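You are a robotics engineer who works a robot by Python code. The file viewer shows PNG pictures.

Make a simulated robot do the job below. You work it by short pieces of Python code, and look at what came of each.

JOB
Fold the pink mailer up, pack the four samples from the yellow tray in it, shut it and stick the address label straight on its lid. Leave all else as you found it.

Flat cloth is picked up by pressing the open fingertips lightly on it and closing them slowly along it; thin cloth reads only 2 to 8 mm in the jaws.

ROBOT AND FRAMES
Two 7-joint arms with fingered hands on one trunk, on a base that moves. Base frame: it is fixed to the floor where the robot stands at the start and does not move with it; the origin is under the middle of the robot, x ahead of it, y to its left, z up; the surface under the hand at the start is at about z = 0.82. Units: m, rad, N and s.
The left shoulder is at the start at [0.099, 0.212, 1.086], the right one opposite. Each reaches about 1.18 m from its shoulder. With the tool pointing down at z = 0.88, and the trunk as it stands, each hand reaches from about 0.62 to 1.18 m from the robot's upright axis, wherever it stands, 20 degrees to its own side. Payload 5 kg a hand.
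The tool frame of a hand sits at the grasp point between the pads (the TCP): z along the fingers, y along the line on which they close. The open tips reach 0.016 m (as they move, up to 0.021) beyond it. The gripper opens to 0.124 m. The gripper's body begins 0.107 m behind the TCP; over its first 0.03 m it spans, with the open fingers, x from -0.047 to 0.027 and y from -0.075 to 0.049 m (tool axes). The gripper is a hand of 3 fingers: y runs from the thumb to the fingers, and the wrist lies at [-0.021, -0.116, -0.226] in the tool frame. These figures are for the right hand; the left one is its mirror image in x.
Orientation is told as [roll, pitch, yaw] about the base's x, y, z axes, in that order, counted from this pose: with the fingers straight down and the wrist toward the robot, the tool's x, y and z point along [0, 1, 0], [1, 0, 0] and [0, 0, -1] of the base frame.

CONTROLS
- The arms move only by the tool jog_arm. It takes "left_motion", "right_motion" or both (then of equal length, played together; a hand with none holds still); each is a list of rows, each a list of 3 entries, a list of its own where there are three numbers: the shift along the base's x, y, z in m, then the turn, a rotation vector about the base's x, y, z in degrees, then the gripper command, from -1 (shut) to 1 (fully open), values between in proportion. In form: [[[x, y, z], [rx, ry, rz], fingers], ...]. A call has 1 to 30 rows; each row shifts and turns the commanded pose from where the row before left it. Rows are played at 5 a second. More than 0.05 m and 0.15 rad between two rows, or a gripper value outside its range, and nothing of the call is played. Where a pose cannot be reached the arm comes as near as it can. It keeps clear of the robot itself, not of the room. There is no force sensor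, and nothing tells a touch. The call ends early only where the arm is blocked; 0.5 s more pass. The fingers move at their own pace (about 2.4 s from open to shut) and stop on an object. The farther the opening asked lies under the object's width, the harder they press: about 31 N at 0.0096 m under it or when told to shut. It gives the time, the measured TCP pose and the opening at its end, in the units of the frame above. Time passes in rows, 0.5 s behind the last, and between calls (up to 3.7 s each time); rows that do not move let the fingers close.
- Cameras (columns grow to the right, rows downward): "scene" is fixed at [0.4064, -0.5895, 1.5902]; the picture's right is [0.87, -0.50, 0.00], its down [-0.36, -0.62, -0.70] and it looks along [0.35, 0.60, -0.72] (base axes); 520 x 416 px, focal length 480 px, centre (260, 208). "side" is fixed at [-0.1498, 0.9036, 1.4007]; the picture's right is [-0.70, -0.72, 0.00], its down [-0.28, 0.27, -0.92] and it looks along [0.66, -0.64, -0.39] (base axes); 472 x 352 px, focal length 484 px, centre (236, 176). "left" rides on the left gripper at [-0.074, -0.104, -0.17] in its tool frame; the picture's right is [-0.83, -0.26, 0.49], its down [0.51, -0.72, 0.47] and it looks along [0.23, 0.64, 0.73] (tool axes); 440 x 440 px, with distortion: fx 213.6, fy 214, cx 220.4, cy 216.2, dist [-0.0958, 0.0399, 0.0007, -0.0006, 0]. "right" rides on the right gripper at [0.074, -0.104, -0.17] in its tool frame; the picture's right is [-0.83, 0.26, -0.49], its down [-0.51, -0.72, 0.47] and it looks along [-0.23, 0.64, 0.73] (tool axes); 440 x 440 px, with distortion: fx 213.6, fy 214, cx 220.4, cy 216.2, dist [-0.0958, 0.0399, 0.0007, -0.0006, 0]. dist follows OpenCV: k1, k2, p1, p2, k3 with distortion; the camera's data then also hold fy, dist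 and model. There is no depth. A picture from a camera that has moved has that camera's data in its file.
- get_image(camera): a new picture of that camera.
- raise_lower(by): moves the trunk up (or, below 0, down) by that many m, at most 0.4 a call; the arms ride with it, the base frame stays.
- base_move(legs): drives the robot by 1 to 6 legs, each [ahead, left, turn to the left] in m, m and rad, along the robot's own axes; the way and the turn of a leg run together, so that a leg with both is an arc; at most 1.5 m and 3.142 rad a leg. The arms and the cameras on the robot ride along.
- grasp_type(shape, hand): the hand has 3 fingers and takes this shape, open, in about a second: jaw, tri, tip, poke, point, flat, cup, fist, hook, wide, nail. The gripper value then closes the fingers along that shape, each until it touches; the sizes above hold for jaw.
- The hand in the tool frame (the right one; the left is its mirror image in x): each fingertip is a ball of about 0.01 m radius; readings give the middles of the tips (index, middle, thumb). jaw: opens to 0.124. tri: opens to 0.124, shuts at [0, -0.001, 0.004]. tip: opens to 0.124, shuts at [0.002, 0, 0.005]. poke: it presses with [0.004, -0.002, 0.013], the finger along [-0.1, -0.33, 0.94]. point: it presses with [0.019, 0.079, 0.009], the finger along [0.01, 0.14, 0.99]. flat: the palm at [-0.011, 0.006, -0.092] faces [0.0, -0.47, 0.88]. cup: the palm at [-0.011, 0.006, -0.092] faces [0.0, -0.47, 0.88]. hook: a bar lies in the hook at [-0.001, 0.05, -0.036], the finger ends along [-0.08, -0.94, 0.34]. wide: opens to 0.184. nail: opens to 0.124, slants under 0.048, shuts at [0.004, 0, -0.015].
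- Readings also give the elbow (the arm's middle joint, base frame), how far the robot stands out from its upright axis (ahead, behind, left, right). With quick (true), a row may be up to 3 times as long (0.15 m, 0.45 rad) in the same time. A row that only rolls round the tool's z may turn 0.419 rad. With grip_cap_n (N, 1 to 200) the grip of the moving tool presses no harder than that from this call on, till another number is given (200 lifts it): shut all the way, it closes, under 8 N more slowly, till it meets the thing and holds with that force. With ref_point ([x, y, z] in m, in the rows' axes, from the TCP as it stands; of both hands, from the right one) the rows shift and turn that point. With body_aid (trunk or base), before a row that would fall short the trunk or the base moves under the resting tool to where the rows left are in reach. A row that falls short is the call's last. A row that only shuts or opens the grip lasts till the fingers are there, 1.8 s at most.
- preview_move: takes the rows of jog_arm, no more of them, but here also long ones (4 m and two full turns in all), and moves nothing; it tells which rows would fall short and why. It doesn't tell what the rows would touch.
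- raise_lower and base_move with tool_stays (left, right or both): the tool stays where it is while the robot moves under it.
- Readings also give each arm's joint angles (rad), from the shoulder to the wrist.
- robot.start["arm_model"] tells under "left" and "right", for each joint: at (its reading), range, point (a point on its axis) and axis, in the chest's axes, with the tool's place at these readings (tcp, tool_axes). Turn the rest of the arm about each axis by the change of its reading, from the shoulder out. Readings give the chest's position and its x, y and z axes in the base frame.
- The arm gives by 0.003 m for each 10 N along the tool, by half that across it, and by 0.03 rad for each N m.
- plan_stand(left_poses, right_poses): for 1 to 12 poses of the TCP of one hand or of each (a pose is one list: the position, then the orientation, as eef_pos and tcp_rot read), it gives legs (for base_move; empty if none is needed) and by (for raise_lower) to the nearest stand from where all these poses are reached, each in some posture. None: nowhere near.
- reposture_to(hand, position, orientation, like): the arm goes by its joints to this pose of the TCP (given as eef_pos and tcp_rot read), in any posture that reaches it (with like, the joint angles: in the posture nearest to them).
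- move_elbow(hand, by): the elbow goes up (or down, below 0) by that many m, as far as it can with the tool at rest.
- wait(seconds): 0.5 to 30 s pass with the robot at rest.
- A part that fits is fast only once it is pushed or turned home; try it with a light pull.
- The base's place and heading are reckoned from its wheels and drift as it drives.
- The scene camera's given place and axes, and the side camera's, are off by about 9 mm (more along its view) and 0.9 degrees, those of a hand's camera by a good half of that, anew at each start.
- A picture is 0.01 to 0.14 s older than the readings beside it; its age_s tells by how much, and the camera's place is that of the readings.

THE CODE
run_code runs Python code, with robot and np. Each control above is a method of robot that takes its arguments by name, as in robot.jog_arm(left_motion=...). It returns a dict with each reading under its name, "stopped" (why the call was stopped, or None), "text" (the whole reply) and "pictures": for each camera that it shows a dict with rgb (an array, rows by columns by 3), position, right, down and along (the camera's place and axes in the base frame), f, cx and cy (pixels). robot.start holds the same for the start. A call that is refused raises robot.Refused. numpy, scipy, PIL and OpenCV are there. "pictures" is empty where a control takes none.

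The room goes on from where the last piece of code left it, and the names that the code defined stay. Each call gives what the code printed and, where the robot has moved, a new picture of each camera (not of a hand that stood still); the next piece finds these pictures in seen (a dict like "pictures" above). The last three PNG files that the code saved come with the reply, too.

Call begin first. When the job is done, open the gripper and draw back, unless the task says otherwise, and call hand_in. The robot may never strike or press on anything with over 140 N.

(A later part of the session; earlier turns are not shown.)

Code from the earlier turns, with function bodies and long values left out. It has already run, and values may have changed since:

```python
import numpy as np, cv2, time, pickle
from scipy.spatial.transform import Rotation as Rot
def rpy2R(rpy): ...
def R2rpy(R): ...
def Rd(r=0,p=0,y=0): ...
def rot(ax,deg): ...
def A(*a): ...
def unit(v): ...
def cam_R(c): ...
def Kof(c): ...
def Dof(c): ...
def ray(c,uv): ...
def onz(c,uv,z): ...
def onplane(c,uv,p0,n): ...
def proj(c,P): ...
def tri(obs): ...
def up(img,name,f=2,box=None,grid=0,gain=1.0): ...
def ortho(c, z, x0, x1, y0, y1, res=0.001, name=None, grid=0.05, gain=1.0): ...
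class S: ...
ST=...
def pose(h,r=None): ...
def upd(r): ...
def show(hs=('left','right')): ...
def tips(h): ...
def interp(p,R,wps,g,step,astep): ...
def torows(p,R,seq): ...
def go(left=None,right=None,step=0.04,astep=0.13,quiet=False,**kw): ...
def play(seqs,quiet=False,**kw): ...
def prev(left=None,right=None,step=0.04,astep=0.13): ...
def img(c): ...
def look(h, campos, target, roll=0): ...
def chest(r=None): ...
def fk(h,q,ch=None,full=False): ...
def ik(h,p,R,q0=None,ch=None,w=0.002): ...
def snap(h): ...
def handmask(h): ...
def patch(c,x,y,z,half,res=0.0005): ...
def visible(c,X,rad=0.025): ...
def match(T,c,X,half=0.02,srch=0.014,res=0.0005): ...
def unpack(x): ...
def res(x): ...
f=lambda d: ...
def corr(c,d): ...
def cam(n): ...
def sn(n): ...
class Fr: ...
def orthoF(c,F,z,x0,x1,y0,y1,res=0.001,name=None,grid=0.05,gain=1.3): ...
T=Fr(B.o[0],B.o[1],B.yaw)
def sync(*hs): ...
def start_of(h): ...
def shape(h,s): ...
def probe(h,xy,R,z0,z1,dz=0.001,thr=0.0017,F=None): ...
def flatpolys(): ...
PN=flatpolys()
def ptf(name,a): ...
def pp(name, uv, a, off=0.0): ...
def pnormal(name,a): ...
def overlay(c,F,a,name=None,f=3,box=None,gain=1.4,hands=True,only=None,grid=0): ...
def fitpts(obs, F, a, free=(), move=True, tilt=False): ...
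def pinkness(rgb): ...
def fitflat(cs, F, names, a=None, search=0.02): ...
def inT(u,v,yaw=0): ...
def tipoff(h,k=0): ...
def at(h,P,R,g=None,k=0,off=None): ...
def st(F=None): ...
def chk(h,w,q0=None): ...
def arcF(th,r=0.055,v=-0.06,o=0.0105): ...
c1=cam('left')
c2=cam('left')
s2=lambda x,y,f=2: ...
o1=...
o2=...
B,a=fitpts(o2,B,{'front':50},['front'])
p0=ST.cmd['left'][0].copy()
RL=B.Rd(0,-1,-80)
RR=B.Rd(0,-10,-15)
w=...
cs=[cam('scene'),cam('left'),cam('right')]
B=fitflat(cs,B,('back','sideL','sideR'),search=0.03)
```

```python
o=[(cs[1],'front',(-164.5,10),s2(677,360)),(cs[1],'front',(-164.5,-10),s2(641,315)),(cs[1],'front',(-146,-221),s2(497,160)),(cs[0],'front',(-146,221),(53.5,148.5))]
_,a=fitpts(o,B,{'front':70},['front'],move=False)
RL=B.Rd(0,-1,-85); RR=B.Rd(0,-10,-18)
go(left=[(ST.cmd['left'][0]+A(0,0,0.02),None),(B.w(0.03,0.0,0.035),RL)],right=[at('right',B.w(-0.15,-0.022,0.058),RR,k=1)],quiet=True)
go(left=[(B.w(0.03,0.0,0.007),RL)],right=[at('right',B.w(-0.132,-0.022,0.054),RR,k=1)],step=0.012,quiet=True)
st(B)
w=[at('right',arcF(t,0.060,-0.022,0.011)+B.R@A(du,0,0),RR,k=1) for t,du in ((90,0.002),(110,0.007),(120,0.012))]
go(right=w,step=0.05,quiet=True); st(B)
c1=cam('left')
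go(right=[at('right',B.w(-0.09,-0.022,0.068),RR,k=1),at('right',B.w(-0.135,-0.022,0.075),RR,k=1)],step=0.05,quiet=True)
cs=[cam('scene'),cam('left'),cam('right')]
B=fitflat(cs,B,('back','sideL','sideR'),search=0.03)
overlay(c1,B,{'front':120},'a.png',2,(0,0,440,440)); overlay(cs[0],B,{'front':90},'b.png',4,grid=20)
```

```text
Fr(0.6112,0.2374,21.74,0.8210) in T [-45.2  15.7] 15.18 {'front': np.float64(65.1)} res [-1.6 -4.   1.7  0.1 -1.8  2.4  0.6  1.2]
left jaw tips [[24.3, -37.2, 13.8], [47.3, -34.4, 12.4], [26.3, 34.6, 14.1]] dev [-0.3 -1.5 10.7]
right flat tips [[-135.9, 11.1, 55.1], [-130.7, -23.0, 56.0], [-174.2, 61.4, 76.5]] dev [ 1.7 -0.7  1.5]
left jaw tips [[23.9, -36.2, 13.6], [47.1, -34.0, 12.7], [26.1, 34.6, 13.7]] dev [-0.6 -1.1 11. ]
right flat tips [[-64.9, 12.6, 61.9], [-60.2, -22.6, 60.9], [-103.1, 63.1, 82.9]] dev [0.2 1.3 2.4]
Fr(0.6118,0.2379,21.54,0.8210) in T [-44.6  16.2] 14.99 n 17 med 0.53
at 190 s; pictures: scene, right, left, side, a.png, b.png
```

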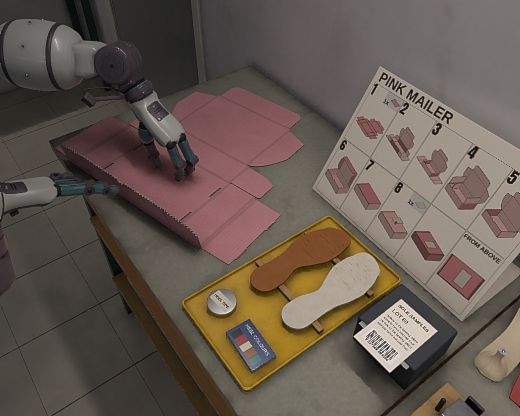

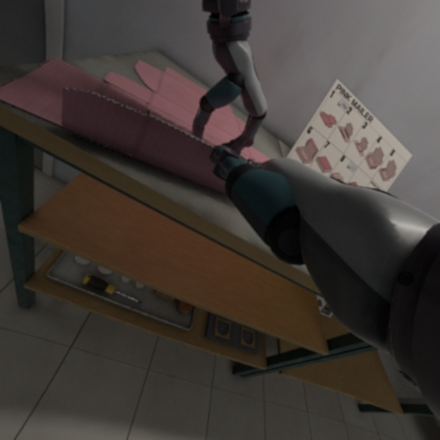

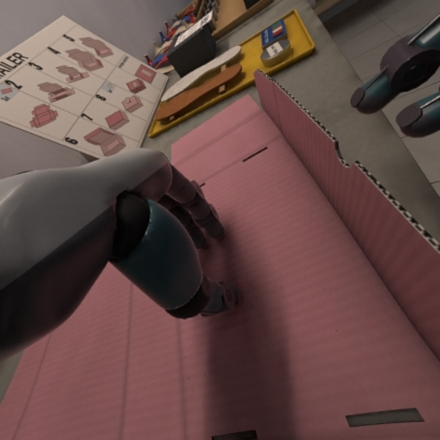

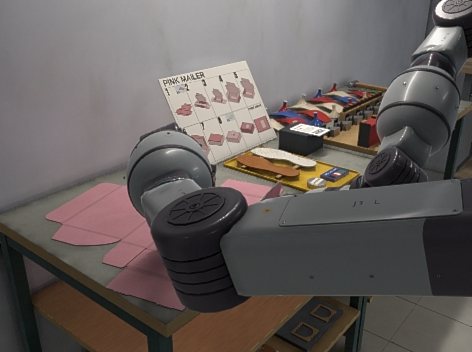

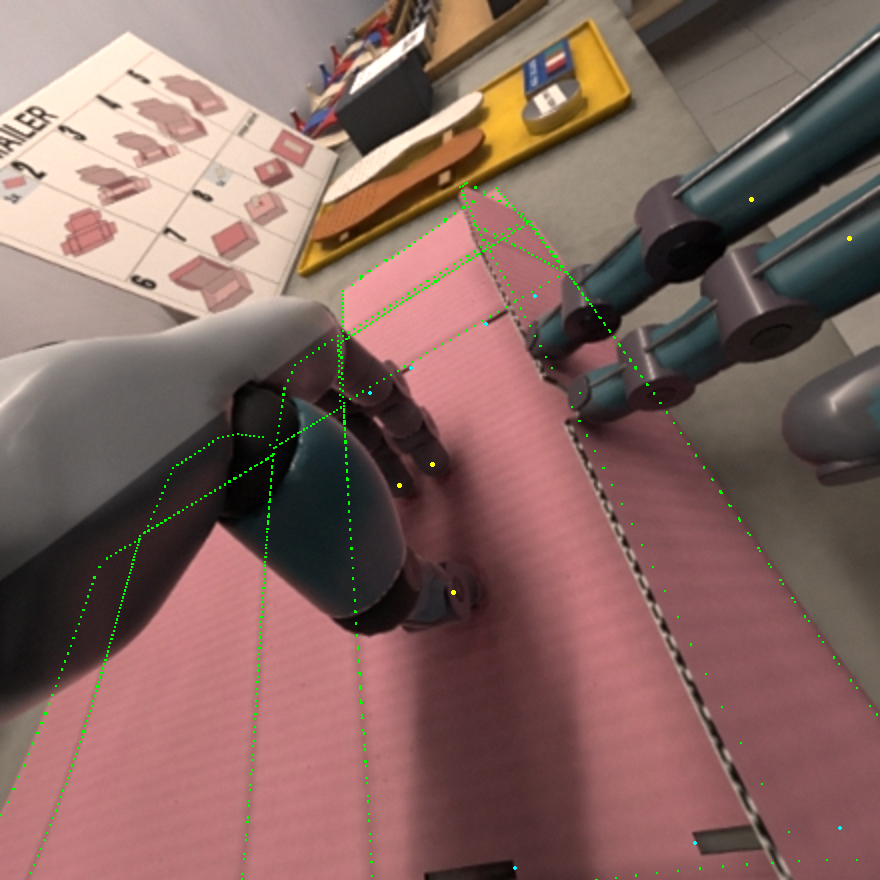

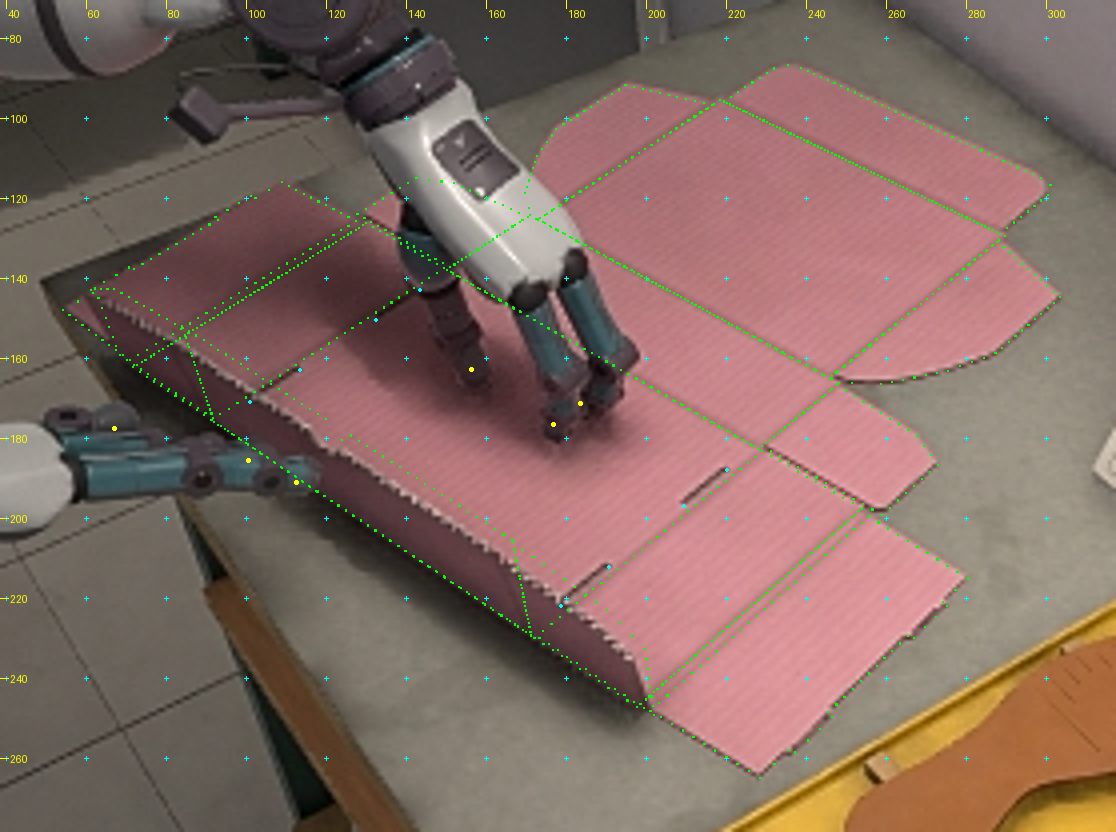

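```python
fitpts([(c1,'front',(-164.5,10),s2(571,422)),(c1,'front',(-164.5,-10),s2(540,376))],B,{'front':120},['front'],move=False)
fitpts([(cs[1],'front',(-164.5,10),(354.5,161.5)),(cs[1],'front',(-164.5,-10),(335,139))],B,{'front':85},['front'],move=False)
w=[at('right',arcF(t,0.060,-0.022,0.011)+B.R@A(du,0,0),RR,k=1) for t,du in ((80,0),(95,0.002),(110,0.007),(120,0.011),(130,0.012))]
go(right=w,step=0.05,quiet=True); st(B)
c1=cam('left')
go(right=[at('right',B.w(-0.08,-0.022,0.066),RR,k=1),at('right',B.w(-0.135,-0.022,0.075),RR,k=1)],step=0.05,quiet=True)
cs=[cam('scene'),cam('left'),cam('right')]
B=fitflat(cs,B,('back','sideL','sideR'),search=0.01)
overlay(c1,B,{'front':136},'a.png',2,(0,0,440,440),hands=False); overlay(cs[1],B,{'front':90},'b.png',2,(0,0,440,440))
```

```text
Fr(0.6118,0.2379,21.54,0.8210) in T [-44.6  16.2] 14.99 {'front': np.float64(124.0)} res [-4.  -2.8  2.   0.7]
Fr(0.6118,0.2379,21.54,0.8210) in T [-44.6  16.2] 14.99 {'front': np.float64(81.3)} res [-1.3 -2.9  0.8  1.8]
left jaw tips [[24.9, -35.5, 13.9], [47.7, -34.0, 13.0], [27.7, 32.3, 15.1]] dev [ 0.8 -1.  11.2]
right flat tips [[-54.8, 9.8, 59.4], [-51.9, -24.9, 59.2], [-93.0, 60.3, 80.4]] dev [-0.   0.3  3.9]
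Fr(0.6168,0.2383,22.31,0.8210) in T [-39.6  16. ] 15.76 n 18 med 0.18
at 193 s; pictures: scene, side, a.png, b.png
```

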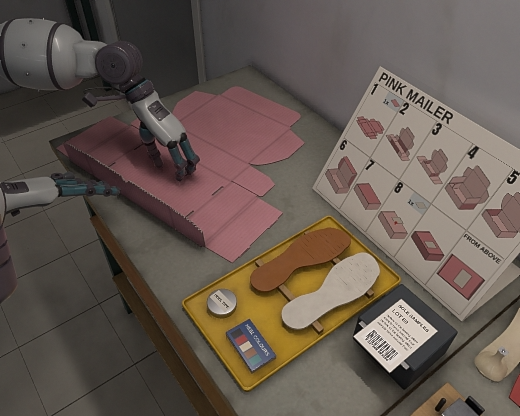

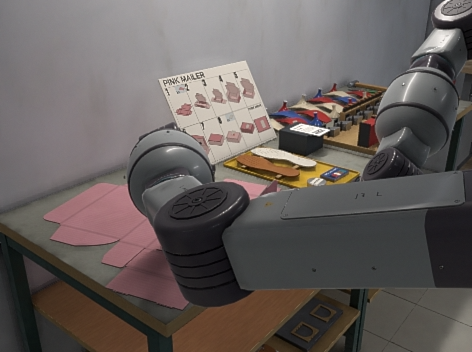

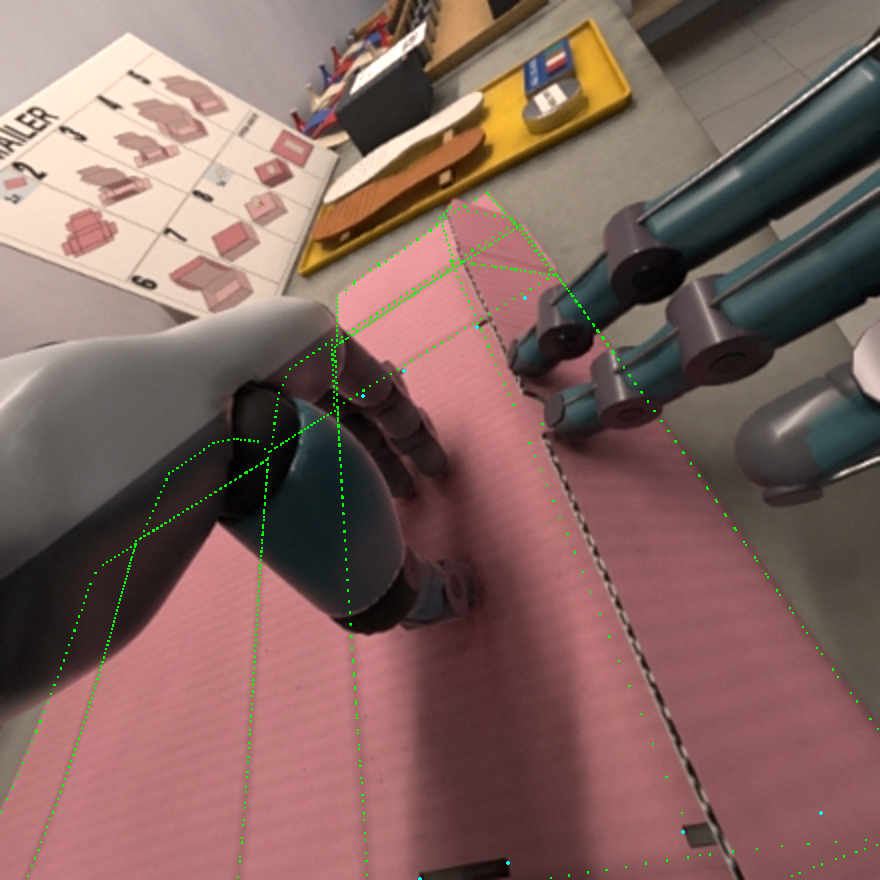

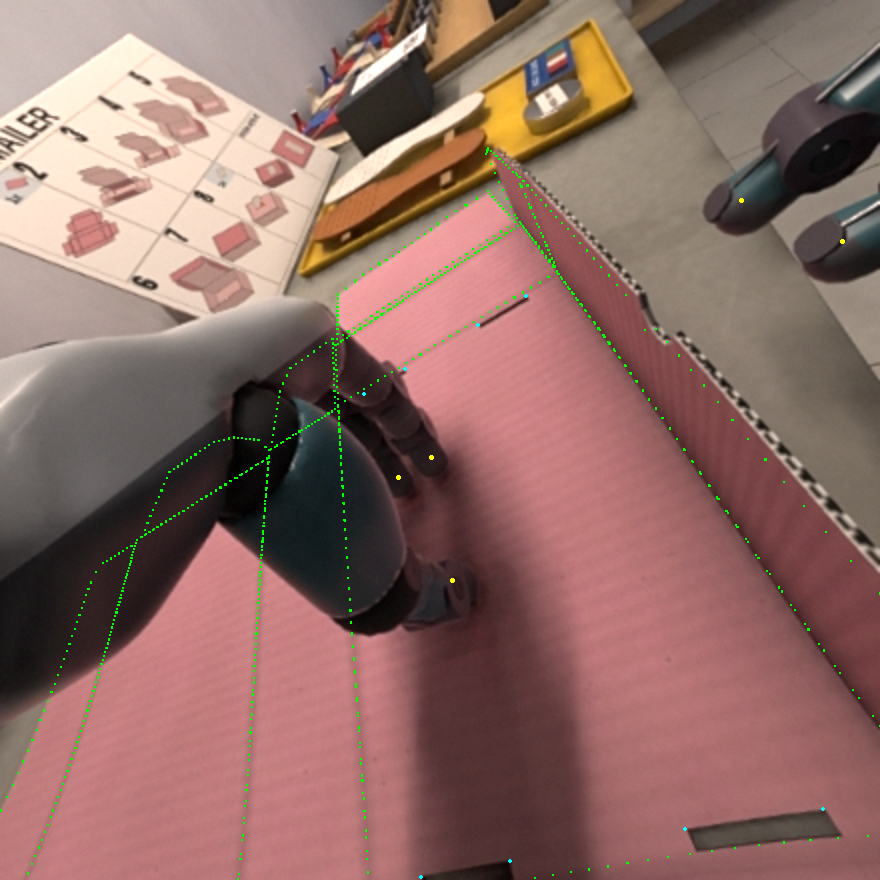

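```python
w=[at('right',arcF(t,0.060,-0.022,0.011)+B.R@A(du,0,0),RR,k=1) for t,du in ((80,0),(95,0.002),(110,0.006),(122,0.009),(134,0.009))]
go(right=w,step=0.05,quiet=True); st(B)
c1=cam('left')
go(right=[at('right',B.w(-0.08,-0.022,0.066),RR,k=1),at('right',B.w(-0.135,-0.022,0.075),RR,k=1)],step=0.05,quiet=True)
go(left=[(ST.cmd['left'][0]+A(0,0,0.03),None)],quiet=True)
cs=[cam('scene'),cam('left'),cam('right')]
B=fitflat(cs,B,('back','sideL','sideR'),search=0.01)
overlay(c1,B,{'front':135},'a.png',2,(0,0,440,440),hands=False); overlay(cs[1],B,{'front':90},'b.png',2,(0,0,440,440))
```

```text
left jaw tips [[18.9, -36.6, 14.6], [41.8, -35.4, 13.7], [21.2, 34.0, 14.3]] dev [ 0.1 -3.3 11.9]
right flat tips [[-53.8, 10.2, 56.4], [-50.9, -24.5, 56.5], [-91.4, 61.2, 77.3]] dev [ 0.6 -1.1  3. ]
Fr(0.6164,0.2380,22.38,0.8210) in T [-40.   15.7] 15.82 n 19 med 0.19
at 197 s; pictures: scene, right, left, side, a.png, b.png
```

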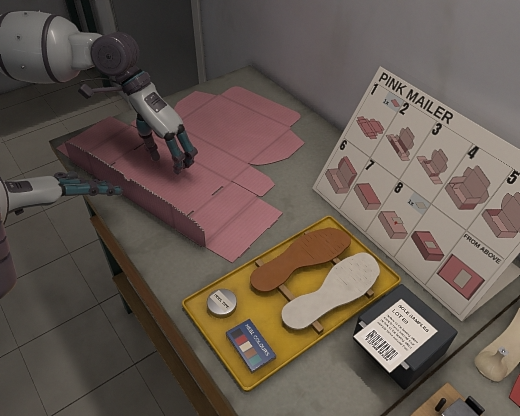

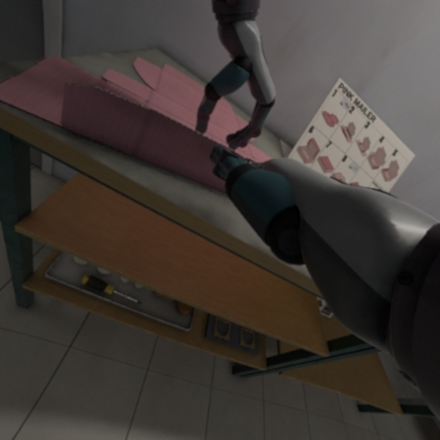

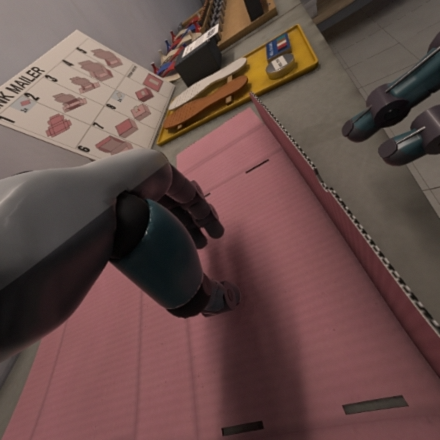

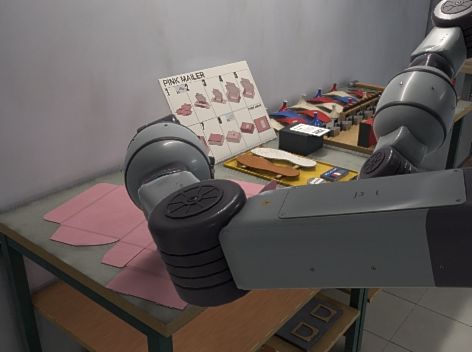

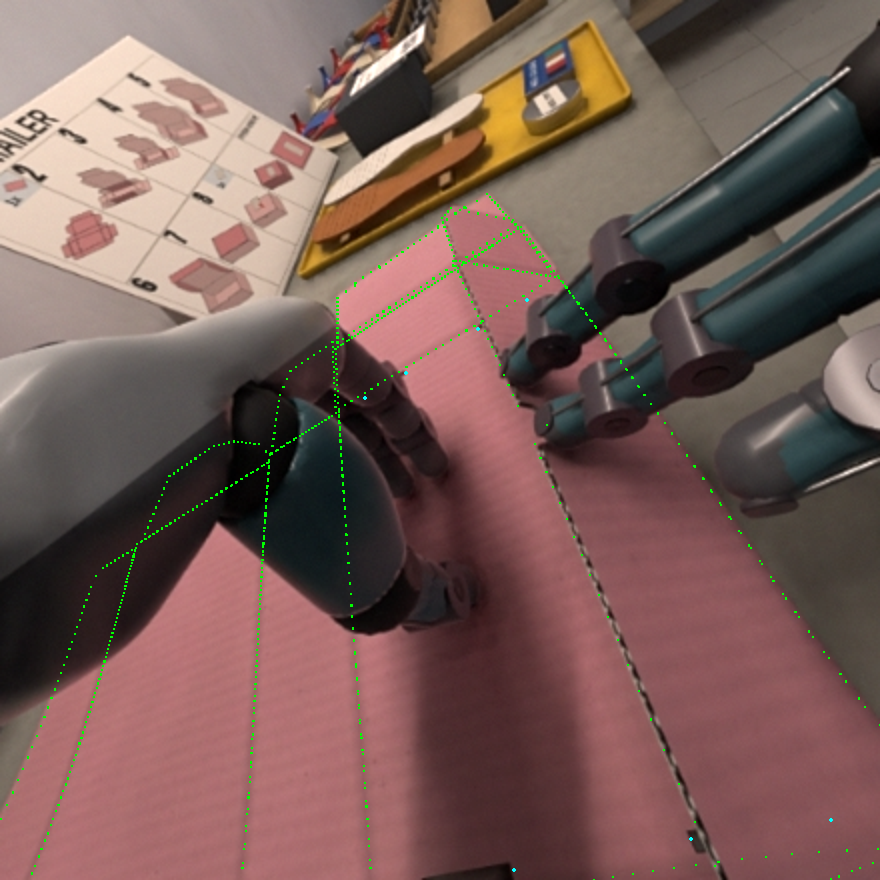

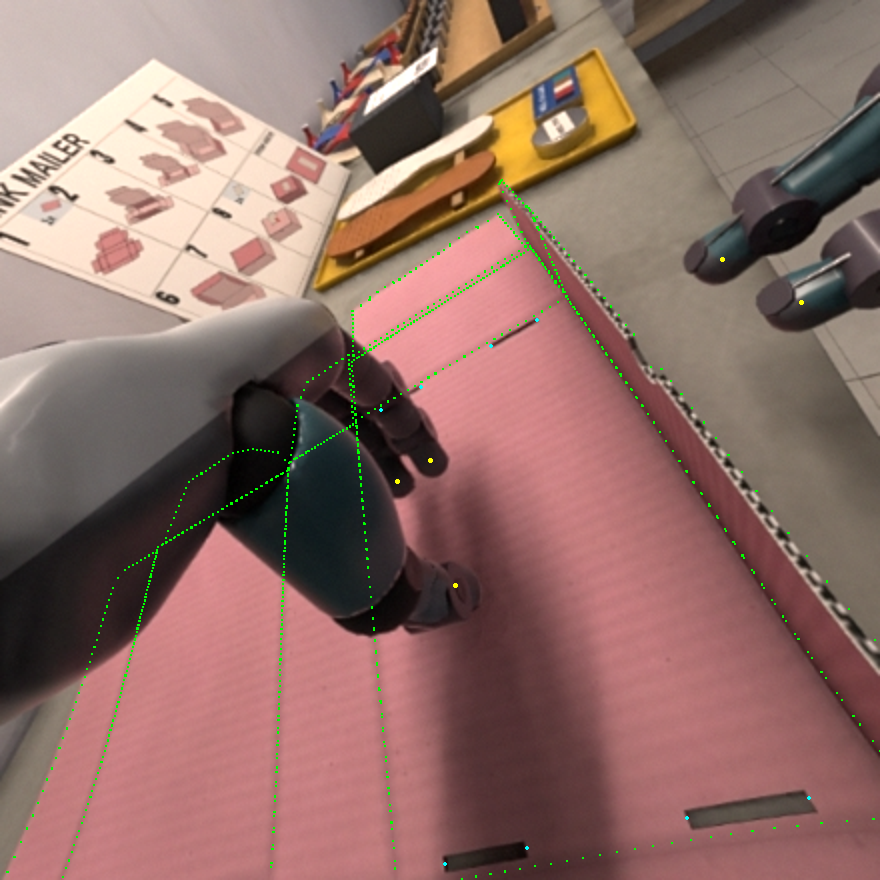

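```python
a={'front':91}
go(left=[(B.w(0.03,0.05,0.14),RL),(T.w(-0.05,0.36,0.2),T.Rd(0,0,-30))],right=[at('right',B.w(-0.17,-0.03,0.15),B.Rd(0,0,0),k=1)],quiet=True)
shape('right','jaw')
go(right=[(B.w(-0.0915,0,0.13),B.Rd(),-0.3)],quiet=True); go(right=[(None,None,-0.3)],quiet=True)
go(right=[(B.w(-0.0915,0,0.038),B.Rd())],step=0.02,quiet=True); st(B)
B2=inT(-0.055,0.12,45)
q=chk('right',(B2.w(-0.0915,0,0.038),B2.Rd()))
chk('right',(B2.w(-0.068,0.1,0.012),B2.Rd()),q)
def Rhand(h,axis,dorsal):
    # orientation that points the hand's long axis along 'axis' with its back toward 'dorsal'
    a_=unit(axis); n=unit(np.array(dorsal)-a_*(a_@np.array(dorsal)))
    at_=unit([0,0.74,0.67]); nt=A(0,at_[2],-at_[1])
    return np.array([a_,n,np.cross(a_,n)]).T@np.array([at_,nt,np.cross(at_,nt)])
offM=A(0.0155,0.131,-0.0238)
q=None
for th in (0,50,100):
    t=np.radians(th); q=chk('left',at('left',B2.w(0.0915+0.17*np.cos(t),0.14,-0.03+0.17*np.sin(t)),B2.Rd(0,-20,-85),off=offM),q)
for th in (45,90,135):
    t=np.radians(th); rad=A(np.cos(t),0,np.sin(t)); nin=A(-np.sin(t),0,np.cos(t))
    ax=A(0,-1,0)+0.36*nin-0.3*rad
    q=chk('left',at('left',B2.w(A(0.0915,0.11,0)+0.058*rad-0.012*nin),B2.R@Rhand('left',ax,-nin),off=offM),q)
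```

```text
left jaw tips [[101.5, 305.2, 196.0], [118.3, 320.8, 195.1], [58.2, 359.6, 196.1]] dev [-0.4  1.2  0.5]
right jaw tips [[-58.5, 9.0, 34.6], [-59.4, -14.0, 34.7], [-123.4, -0.6, 36.4]] dev [ 1.4 -0.   1.5]
right e 0.0001 [ 2.21  0.51 -2.1   1.66 -1.85  0.52 -2.56] elbow [-0.4  -0.38  0.46] wrist [-0.19 -0.04  0.26]
right e 0.0000 [ 2.12  0.41 -2.02  1.73 -2.12  0.63 -2.26] elbow [-0.38 -0.33  0.42] wrist [-0.24  0.05  0.24]
left e 0.0001 [ 1.12  0.94 -0.79  1.21  1.98 -0.64 -1.1 ] elbow [-0.63  0.62  0.18] wrist [-0.2   0.6   0.08]
left e 0.0000 [ 1.19  1.14 -0.84  1.59  1.79 -0.59 -0.67] elbow [-0.66  0.67  0.25] wrist [-0.24  0.56  0.21]
left e 0.0000 [ 1.08  1.26 -0.81  2.    1.35 -0.52 -0.11] elbow [-0.71  0.7   0.28] wrist [-0.34  0.46  0.24]
left e 0.0000 [ 1.08  0.69 -0.47  0.99  2.59 -1.44  0.65] elbow [-0.59  0.54  0.11] wrist [-0.16  0.59  0.03]
left e 0.0000 [ 0.98  0.85 -0.46  1.44  2.21 -1.16  0.32] elbow [-0.64  0.6   0.14] wrist [-0.21  0.54  0.14]
left e 0.0000 [ 0.84  0.98 -0.5   1.84  1.62 -0.78  0.19] elbow [-0.7   0.64  0.16] wrist [-0.3   0.45  0.17]
at 205 s; pictures: scene, right, left, side
```

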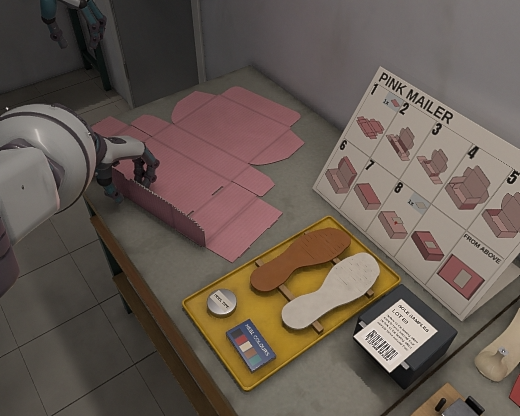

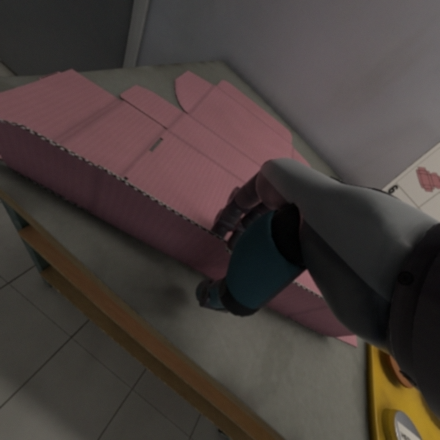

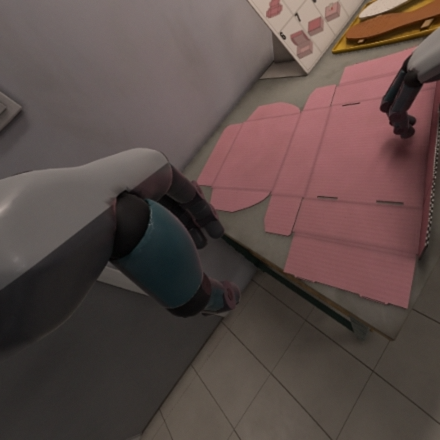

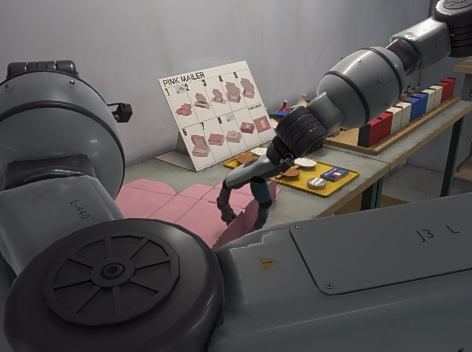

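```python
go(right=[(None,None,-1),(None,None,-1)],quiet=True,grip_cap_n=14); st(B); print(ST.r['right_width'])
def slideF(F1,F2,n):
    return [Fr(*(F1.o[:2]+(F2.o[:2]-F1.o[:2])*s),F1.yaw+(F2.yaw-F1.yaw)*s,F1.o[2]) for s in np.linspace(0,1,n+1)[1:]]
go(right=[(F.w(-0.0915,0,0.040),F.Rd()) for F in slideF(B,B2,16)],quiet=True); st(B2)
go(right=[(None,None,-0.2),(None,None,-0.2)],quiet=True)
cs=[cam('scene'),cam('left'),cam('right')]
B=fitflat(cs,B2,('back','sideL','sideR'),search=0.03)
overlay(cs[0],B,a,'a.png',3.5)
```

```text
left jaw tips [[101.4, 305.5, 195.9], [118.2, 321.1, 195.0], [58.1, 359.8, 196.0]] dev [-0.5  1.4  0.4]
right jaw tips [[-84.2, 8.4, 35.5], [-84.5, -14.5, 35.0], [-102.4, -0.6, 36.5]] dev [ 1.4 -0.1  1.8]
0.0002
left jaw tips [[174.5, 132.9, 195.7], [196.8, 138.4, 194.8], [163.2, 201.5, 195.8]] dev [0.4 1.5 0.2]
right jaw tips [[-79.9, 6.4, 35.1], [-86.5, -16.1, 37.7], [-101.8, 0.4, 37.8]] dev [ 2.  -1.1  0.9]
Fr(0.5663,0.3291,52.08,0.8210) in T [-79.3 112. ] 45.52 n 2 med 1.0
at 214 s; pictures: scene, right, side, a.png
```

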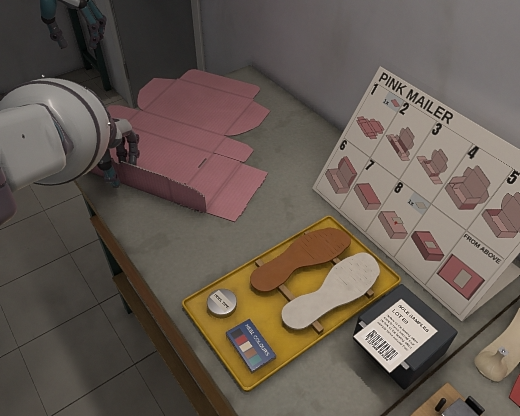

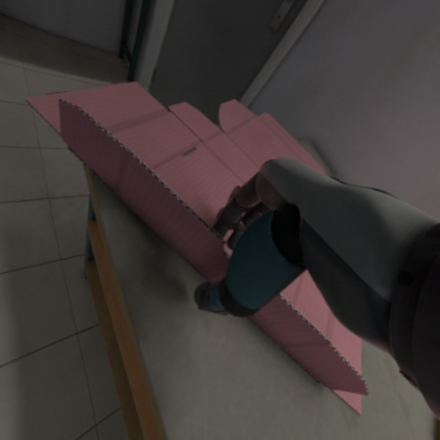

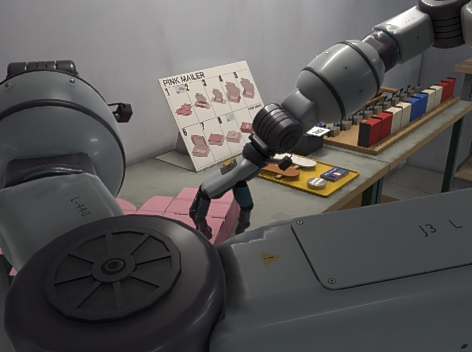

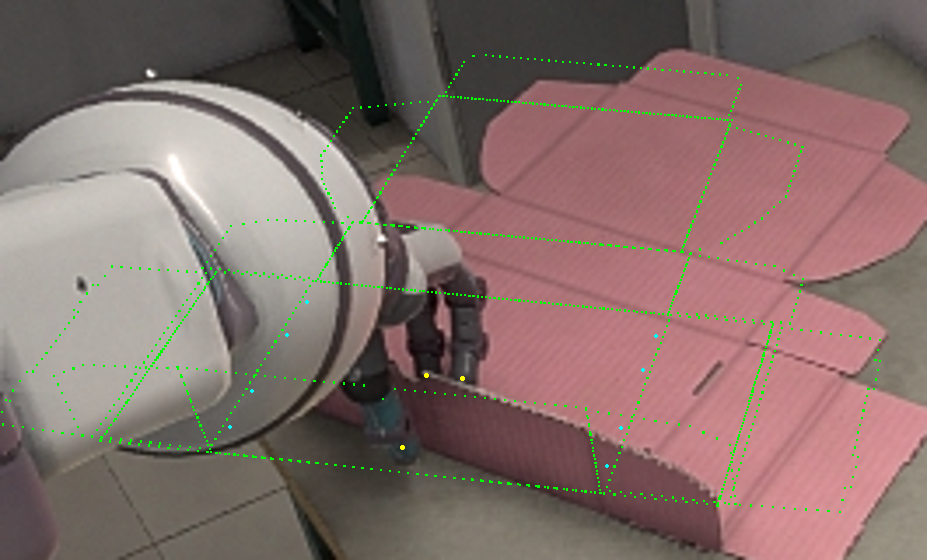

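```python
o=[(cs[0],'lid',(344,-124.5),(252.0,99.0)),]
box=None
def pix(x,y,box,f): return (box[0]+x/f-.5,box[1]+y/f-.5)
al=np.vstack([proj(cs[0],B.w(pp(n,PN[n][2],a))) for n in PN]); bx=(max(0,int(al[:,0].min())-15),max(0,int(al[:,1].min())-15))
o=[(cs[0],'lid',(344,-124.5),pix(885,154,bx,3.5)),(cs[0],'lid',(165,124.5),pix(499,193,bx,3.5)),(cs[0],'base',(67,-129.5),pix(720,363,bx,3.5)),(cs[0],'base',(30,-129.5),pix(696,394,bx,3.5))]
B,_=fitpts(o,B,a)
B=fitflat(cs,B,('back','sideL','sideR'),search=0.012)
overlay(cs[0],B,a,'a.png',3.5)
for n,uv in (('lid',(190,125)),('lid',(266,140)),('back',(165,132)),('base',(-91.5,100)),('base',(-33,100)),('base',(-91.5,134))):
    print(n,uv,T.l(B.w(pp(n,uv,a))).round(3))
```

```text
Fr(0.6088,0.3225,35.02,0.8210) in T [-37.8 100.5] 28.47 {} res [ 0.3  0.3 -0.2  0.5  0.4 -0.5 -0.4 -0.2]
Fr(0.6077,0.3183,35.06,0.8210) in T [-39.4  96.5] 28.51 n 30 med 0.93
lid (190, 125) [0.068 0.297 0.001]
lid (266, 140) [0.128 0.346 0.001]
back (165, 132) [0.043 0.291 0.001]
base (-91.5, 100) [-0.168  0.141  0.001]
base (-33, 100) [-0.116  0.169  0.001]
base (-91.5, 134) [-0.184  0.171  0.001]
at 214 s; pictures: a.png
```

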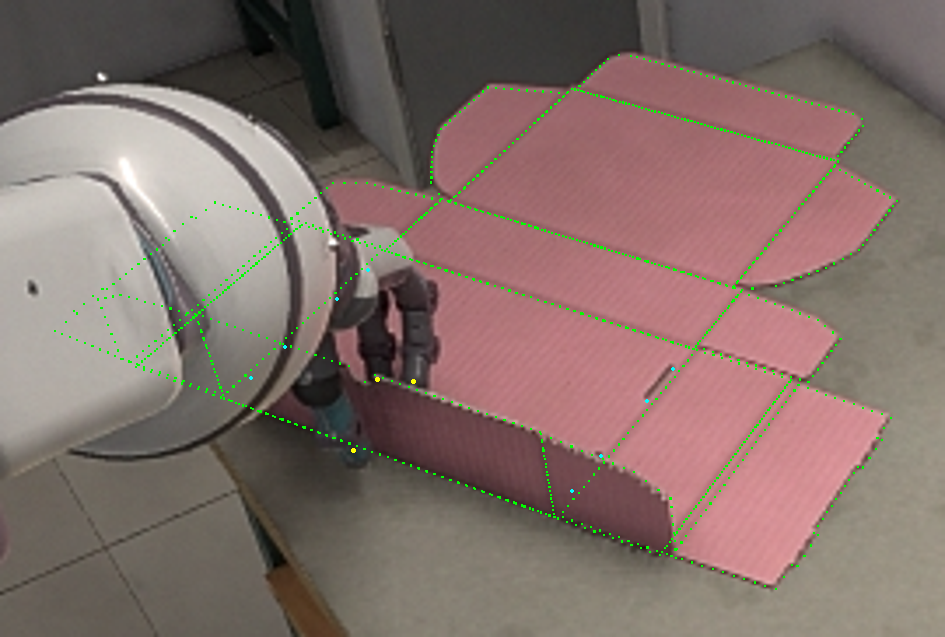

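```python
go(right=[(B.w(-0.0925,0,0.038),B.Rd(0,0,3))],step=0.01,quiet=True)
go(right=[(None,None,-1),(None,None,-1)],quiet=True,grip_cap_n=28)
B2=inT(-0.058,0.112,45)
FF=slideF(B,B2,12)
go(right=[(F.w(-0.0925,0,0.039),F.Rd(0,0,3+min(10,2.5*(i+1)))) for i,F in enumerate(FF)],quiet=True); st(B2)
go(right=[(None,B2.Rd(0,0,2))],quiet=True)
go(right=[(None,None,-0.2),(None,None,-0.2)],quiet=True)
cs=[cam('scene'),cam('left'),cam('right')]
def fitmulti(cs,F,names,piv=(-0.0915,0),yaws=(-12,-8,-4,0,4,8),search=0.02):
    import io,contextlib
    best=None
    for dy in yaws:
        P_=F.w(piv[0],piv[1],0); F2=Fr(0,0,F.yaw+dy); o=P_-F2.R@A(piv[0],piv[1],0); F2=Fr(o[0],o[1],F2.yaw)
        s=io.StringIO()
        try:
            with contextlib.redirect_stdout(s): F3=fitflat(cs,F2,names,search=search)
        except Exception: continue
        n=int(s.getvalue().split(' n ')[1].split()[0])
        if best is None or n>best[0]: best=(n,F3,s.getvalue())
    print(best[2]); return best[1]
B=fitmulti(cs,B2,('back','sideL','sideR'))
overlay(cs[0],B,a,'a.png',3.5)
for n,uv in (('lid',(190,125)),('lid',(266,140)),('back',(165,132)),('base',(-91.5,100)),('base',(-33,100)),('base',(-91.5,134))):
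    print(n,uv,T.l(B.w(pp(n,uv,a))).round(3))
```

```text
left jaw tips [[182.6, 136.3, 198.2], [204.8, 141.7, 197.3], [171.2, 204.8, 198.3]] dev [0.7 1.3 2.7]
right jaw tips [[-86.2, 13.0, 35.9], [-81.1, -13.4, 37.8], [-101.7, -0.1, 38.3]] dev [ 1.5 -0.2  2.4]
Fr(0.5761,0.3360,58.71,0.8210) in T [-68.8 117.7] 52.15 n 28 med 0.57

lid (190, 125) [-0.051  0.344  0.001]
lid (266, 140) [-0.016  0.414  0.001]
back (165, 132) [-0.072  0.329  0.001]
base (-91.5, 100) [-0.204  0.107  0.001]
base (-33, 100) [-0.168  0.153  0.001]
base (-91.5, 134) [-0.231  0.128  0.001]
at 223 s; pictures: scene, right, side, a.png
```

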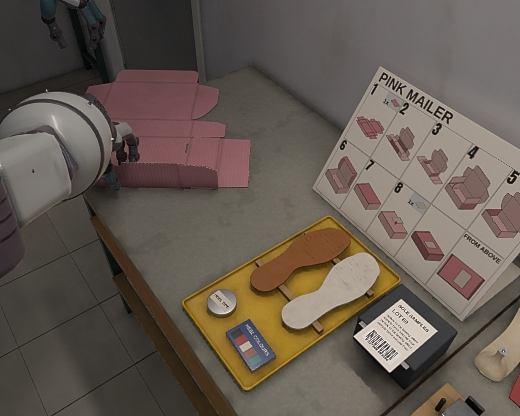

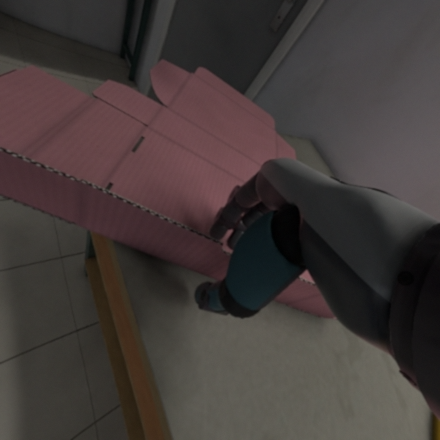

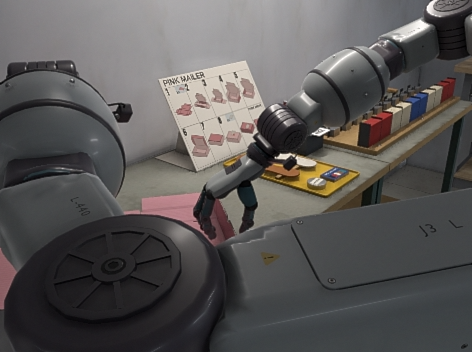

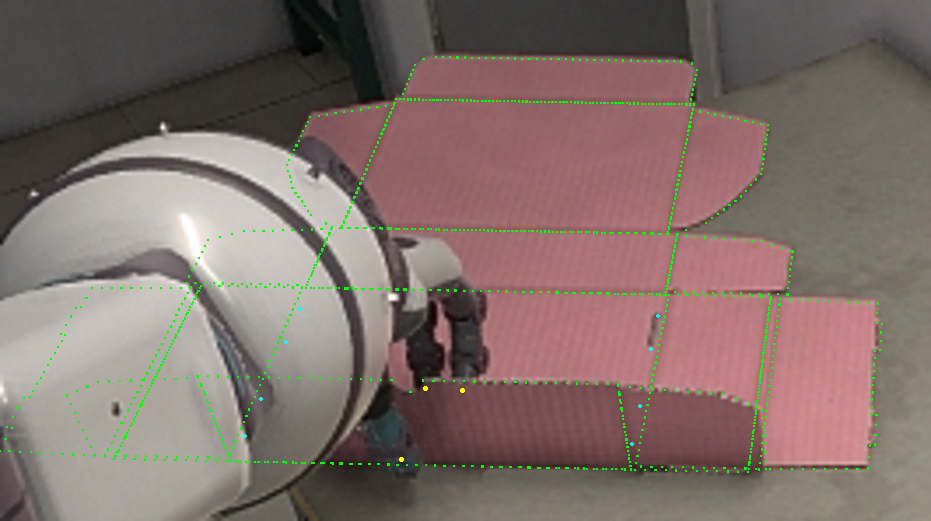

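```python
go(right=[(B.w(-0.0915,0,0.10),B.Rd()),(B.w(-0.074,0.085,0.10),B.Rd(0,2,0))],left=[(T.w(-0.15,0.52,0.18),T.Rd(0,-10,-30))],quiet=True,grip_cap_n=200)
shape('left','flat')
go(right=[(B.w(-0.074,0.085,0.026),None)],left=[(None,None,1)],step=0.02,quiet=True)
go(right=[(B.w(-0.0705,0.085,0.022),None),(B.w(-0.0705,0.085,0.0135),None)],step=0.004,quiet=True)
RL=B.Rd(0,-20,-88)
go(left=[at('left',B.w(0.27,0.25,0.06),RL,k=1),at('left',B.w(0.27,0.24,-0.04),RL,k=1)],quiet=True)
go(left=[at('left',B.w(0.27,0.135,-0.04),RL,k=1)],step=0.02,quiet=True)
st(B); show()
```

```text
left flat tips [[237.2, 148.8, -36.6], [269.7, 135.3, -38.1], [200.0, 202.9, -27.9]] dev [-0.   0.3  1.9]
right jaw tips [[-32.8, 91.1, 11.7], [-33.0, 67.0, 12.5], [-103.3, 84.5, 15.6]] dev [ 3.1 -1.5  4.5]
left [0.4927 0.6795 0.716 ] [ -0.2 -20.1 -29.5] w 0.119 flat q [ 1.25  1.11 -1.18  1.37  2.29 -0.38 -1.17] elb [-0.06  0.81  1.07]
right [0.4697 0.3217 0.839 ] [-0.5  1.  56.8] w 0.0498 jaw q [ 2.18  0.43 -2.09  1.74 -1.98  0.55 -2.44] elb [ 0.31 -0.16  1.27]
t 233.0 stopped None chest [-0.1894, 0.1683, 1.2421] base [-0.2406, 0.1598, 0.112]
at 233 s; pictures: scene, right, left, side
```

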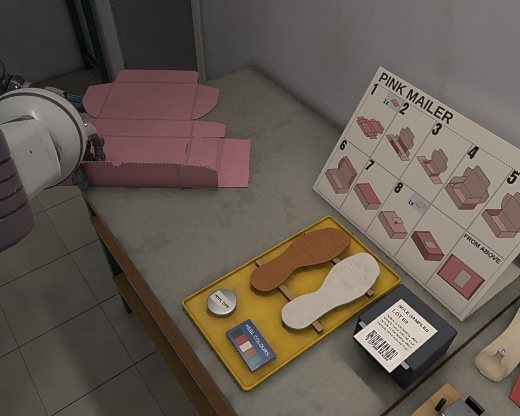

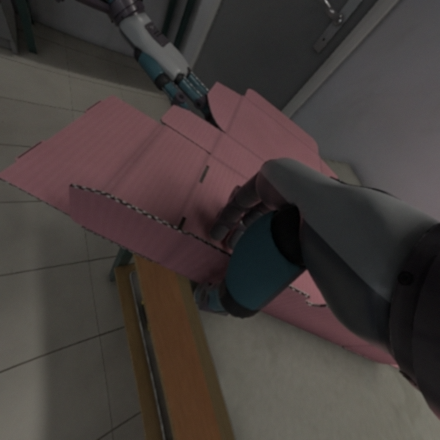

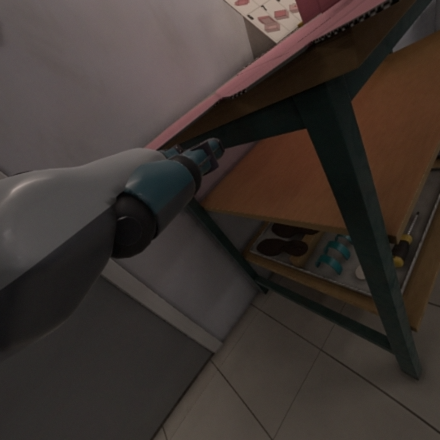

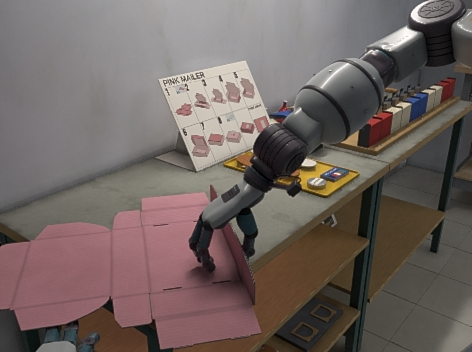

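```python
def arcB(phi,r,v,o=0.0):
    t=np.radians(phi); return B.w(0.0915+r*np.cos(t)+o*np.sin(t),v,0.0015+r*np.sin(t)-o*np.cos(t))
go(right=[(B.w(-0.0705,0.085,0.0115),None)],quiet=True)
go(left=[at('left',arcB(p,0.15+0.012*max(p,0)/70,0.153),RL,k=0) for p in range(-10,71,8)],step=0.025,quiet=True); st(B)
cs=[cam('scene'),cam('side'),cam('right')]
a={'front':91,'back':58,'lid':12,'wingL':15}
overlay(cs[1],B,a,'a.png',3)
```

```text
left flat tips [[146.5, 152.2, 158.8], [179.1, 140.3, 154.2], [108.9, 207.5, 164.5]] dev [-1.1  0.4  1.8]
right jaw tips [[-33.6, 91.6, 13.8], [-34.1, 68.3, 13.9], [-104.3, 85.9, 16.8]] dev [ 2.  -0.2  7.8]
at 236 s; pictures: scene, left, side, a.png
```

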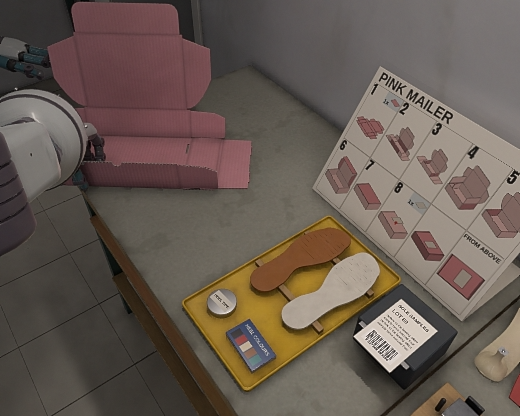

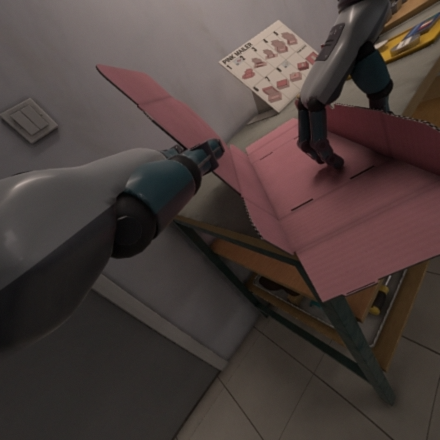

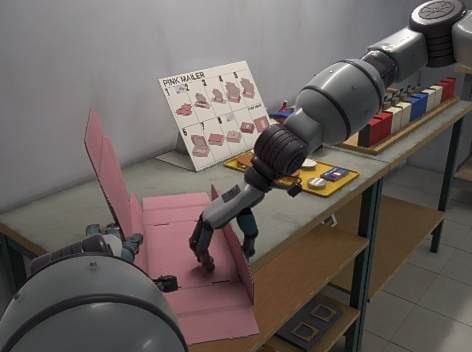

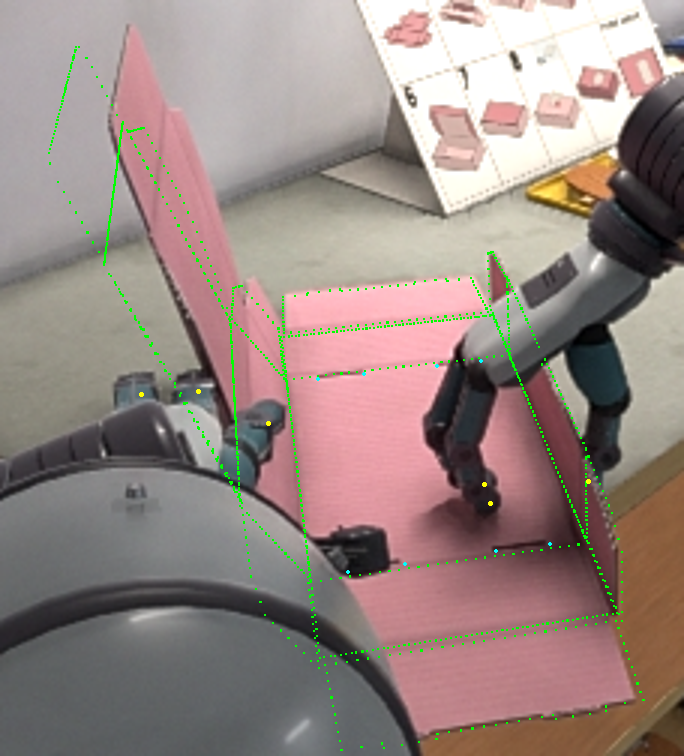

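```python
go(left=[at('left',arcB(p,0.162,0.153),RL,k=0) for p in range(78,107,7)],step=0.025,quiet=True); st(B)
c1=cam('side'); c1s=cam('scene')
go(left=[at('left',arcB(p,0.162,0.153),RL,k=0) for p in (95,85,75,65,55,48)]+[at('left',arcB(48,0.162,0.25),RL,k=0)],step=0.03,quiet=True); st(B)
cs=[cam('scene'),cam('side'),cam('left')]
a={'front':91,'back':62,'lid':0}
overlay(cs[0],B,a,'a.png',4,(30,0,270,200),grid=20); overlay(c1s,B,{'front':91,'back':100,'lid':10},'b.png',4,(30,0,270,200),hands=False)
```

```text
left flat tips [[46.4, 153.1, 156.9], [79.8, 141.6, 154.4], [9.9, 209.0, 164.5]] dev [0.2 0.2 1.2]
right jaw tips [[-33.5, 91.4, 14.3], [-33.9, 68.1, 14.4], [-104.2, 85.6, 17.3]] dev [ 2.2 -0.4  8.3]
left flat tips [[200.0, 253.4, 119.6], [232.2, 239.5, 121.9], [162.2, 307.0, 131.7]] dev [-0.9  0.8  2. ]
right jaw tips [[-32.6, 92.3, 13.9], [-34.0, 68.0, 14.2], [-104.2, 85.7, 17.0]] dev [ 2.2 -0.4  8. ]
at 241 s; pictures: scene, left, side, a.png, b.png
```

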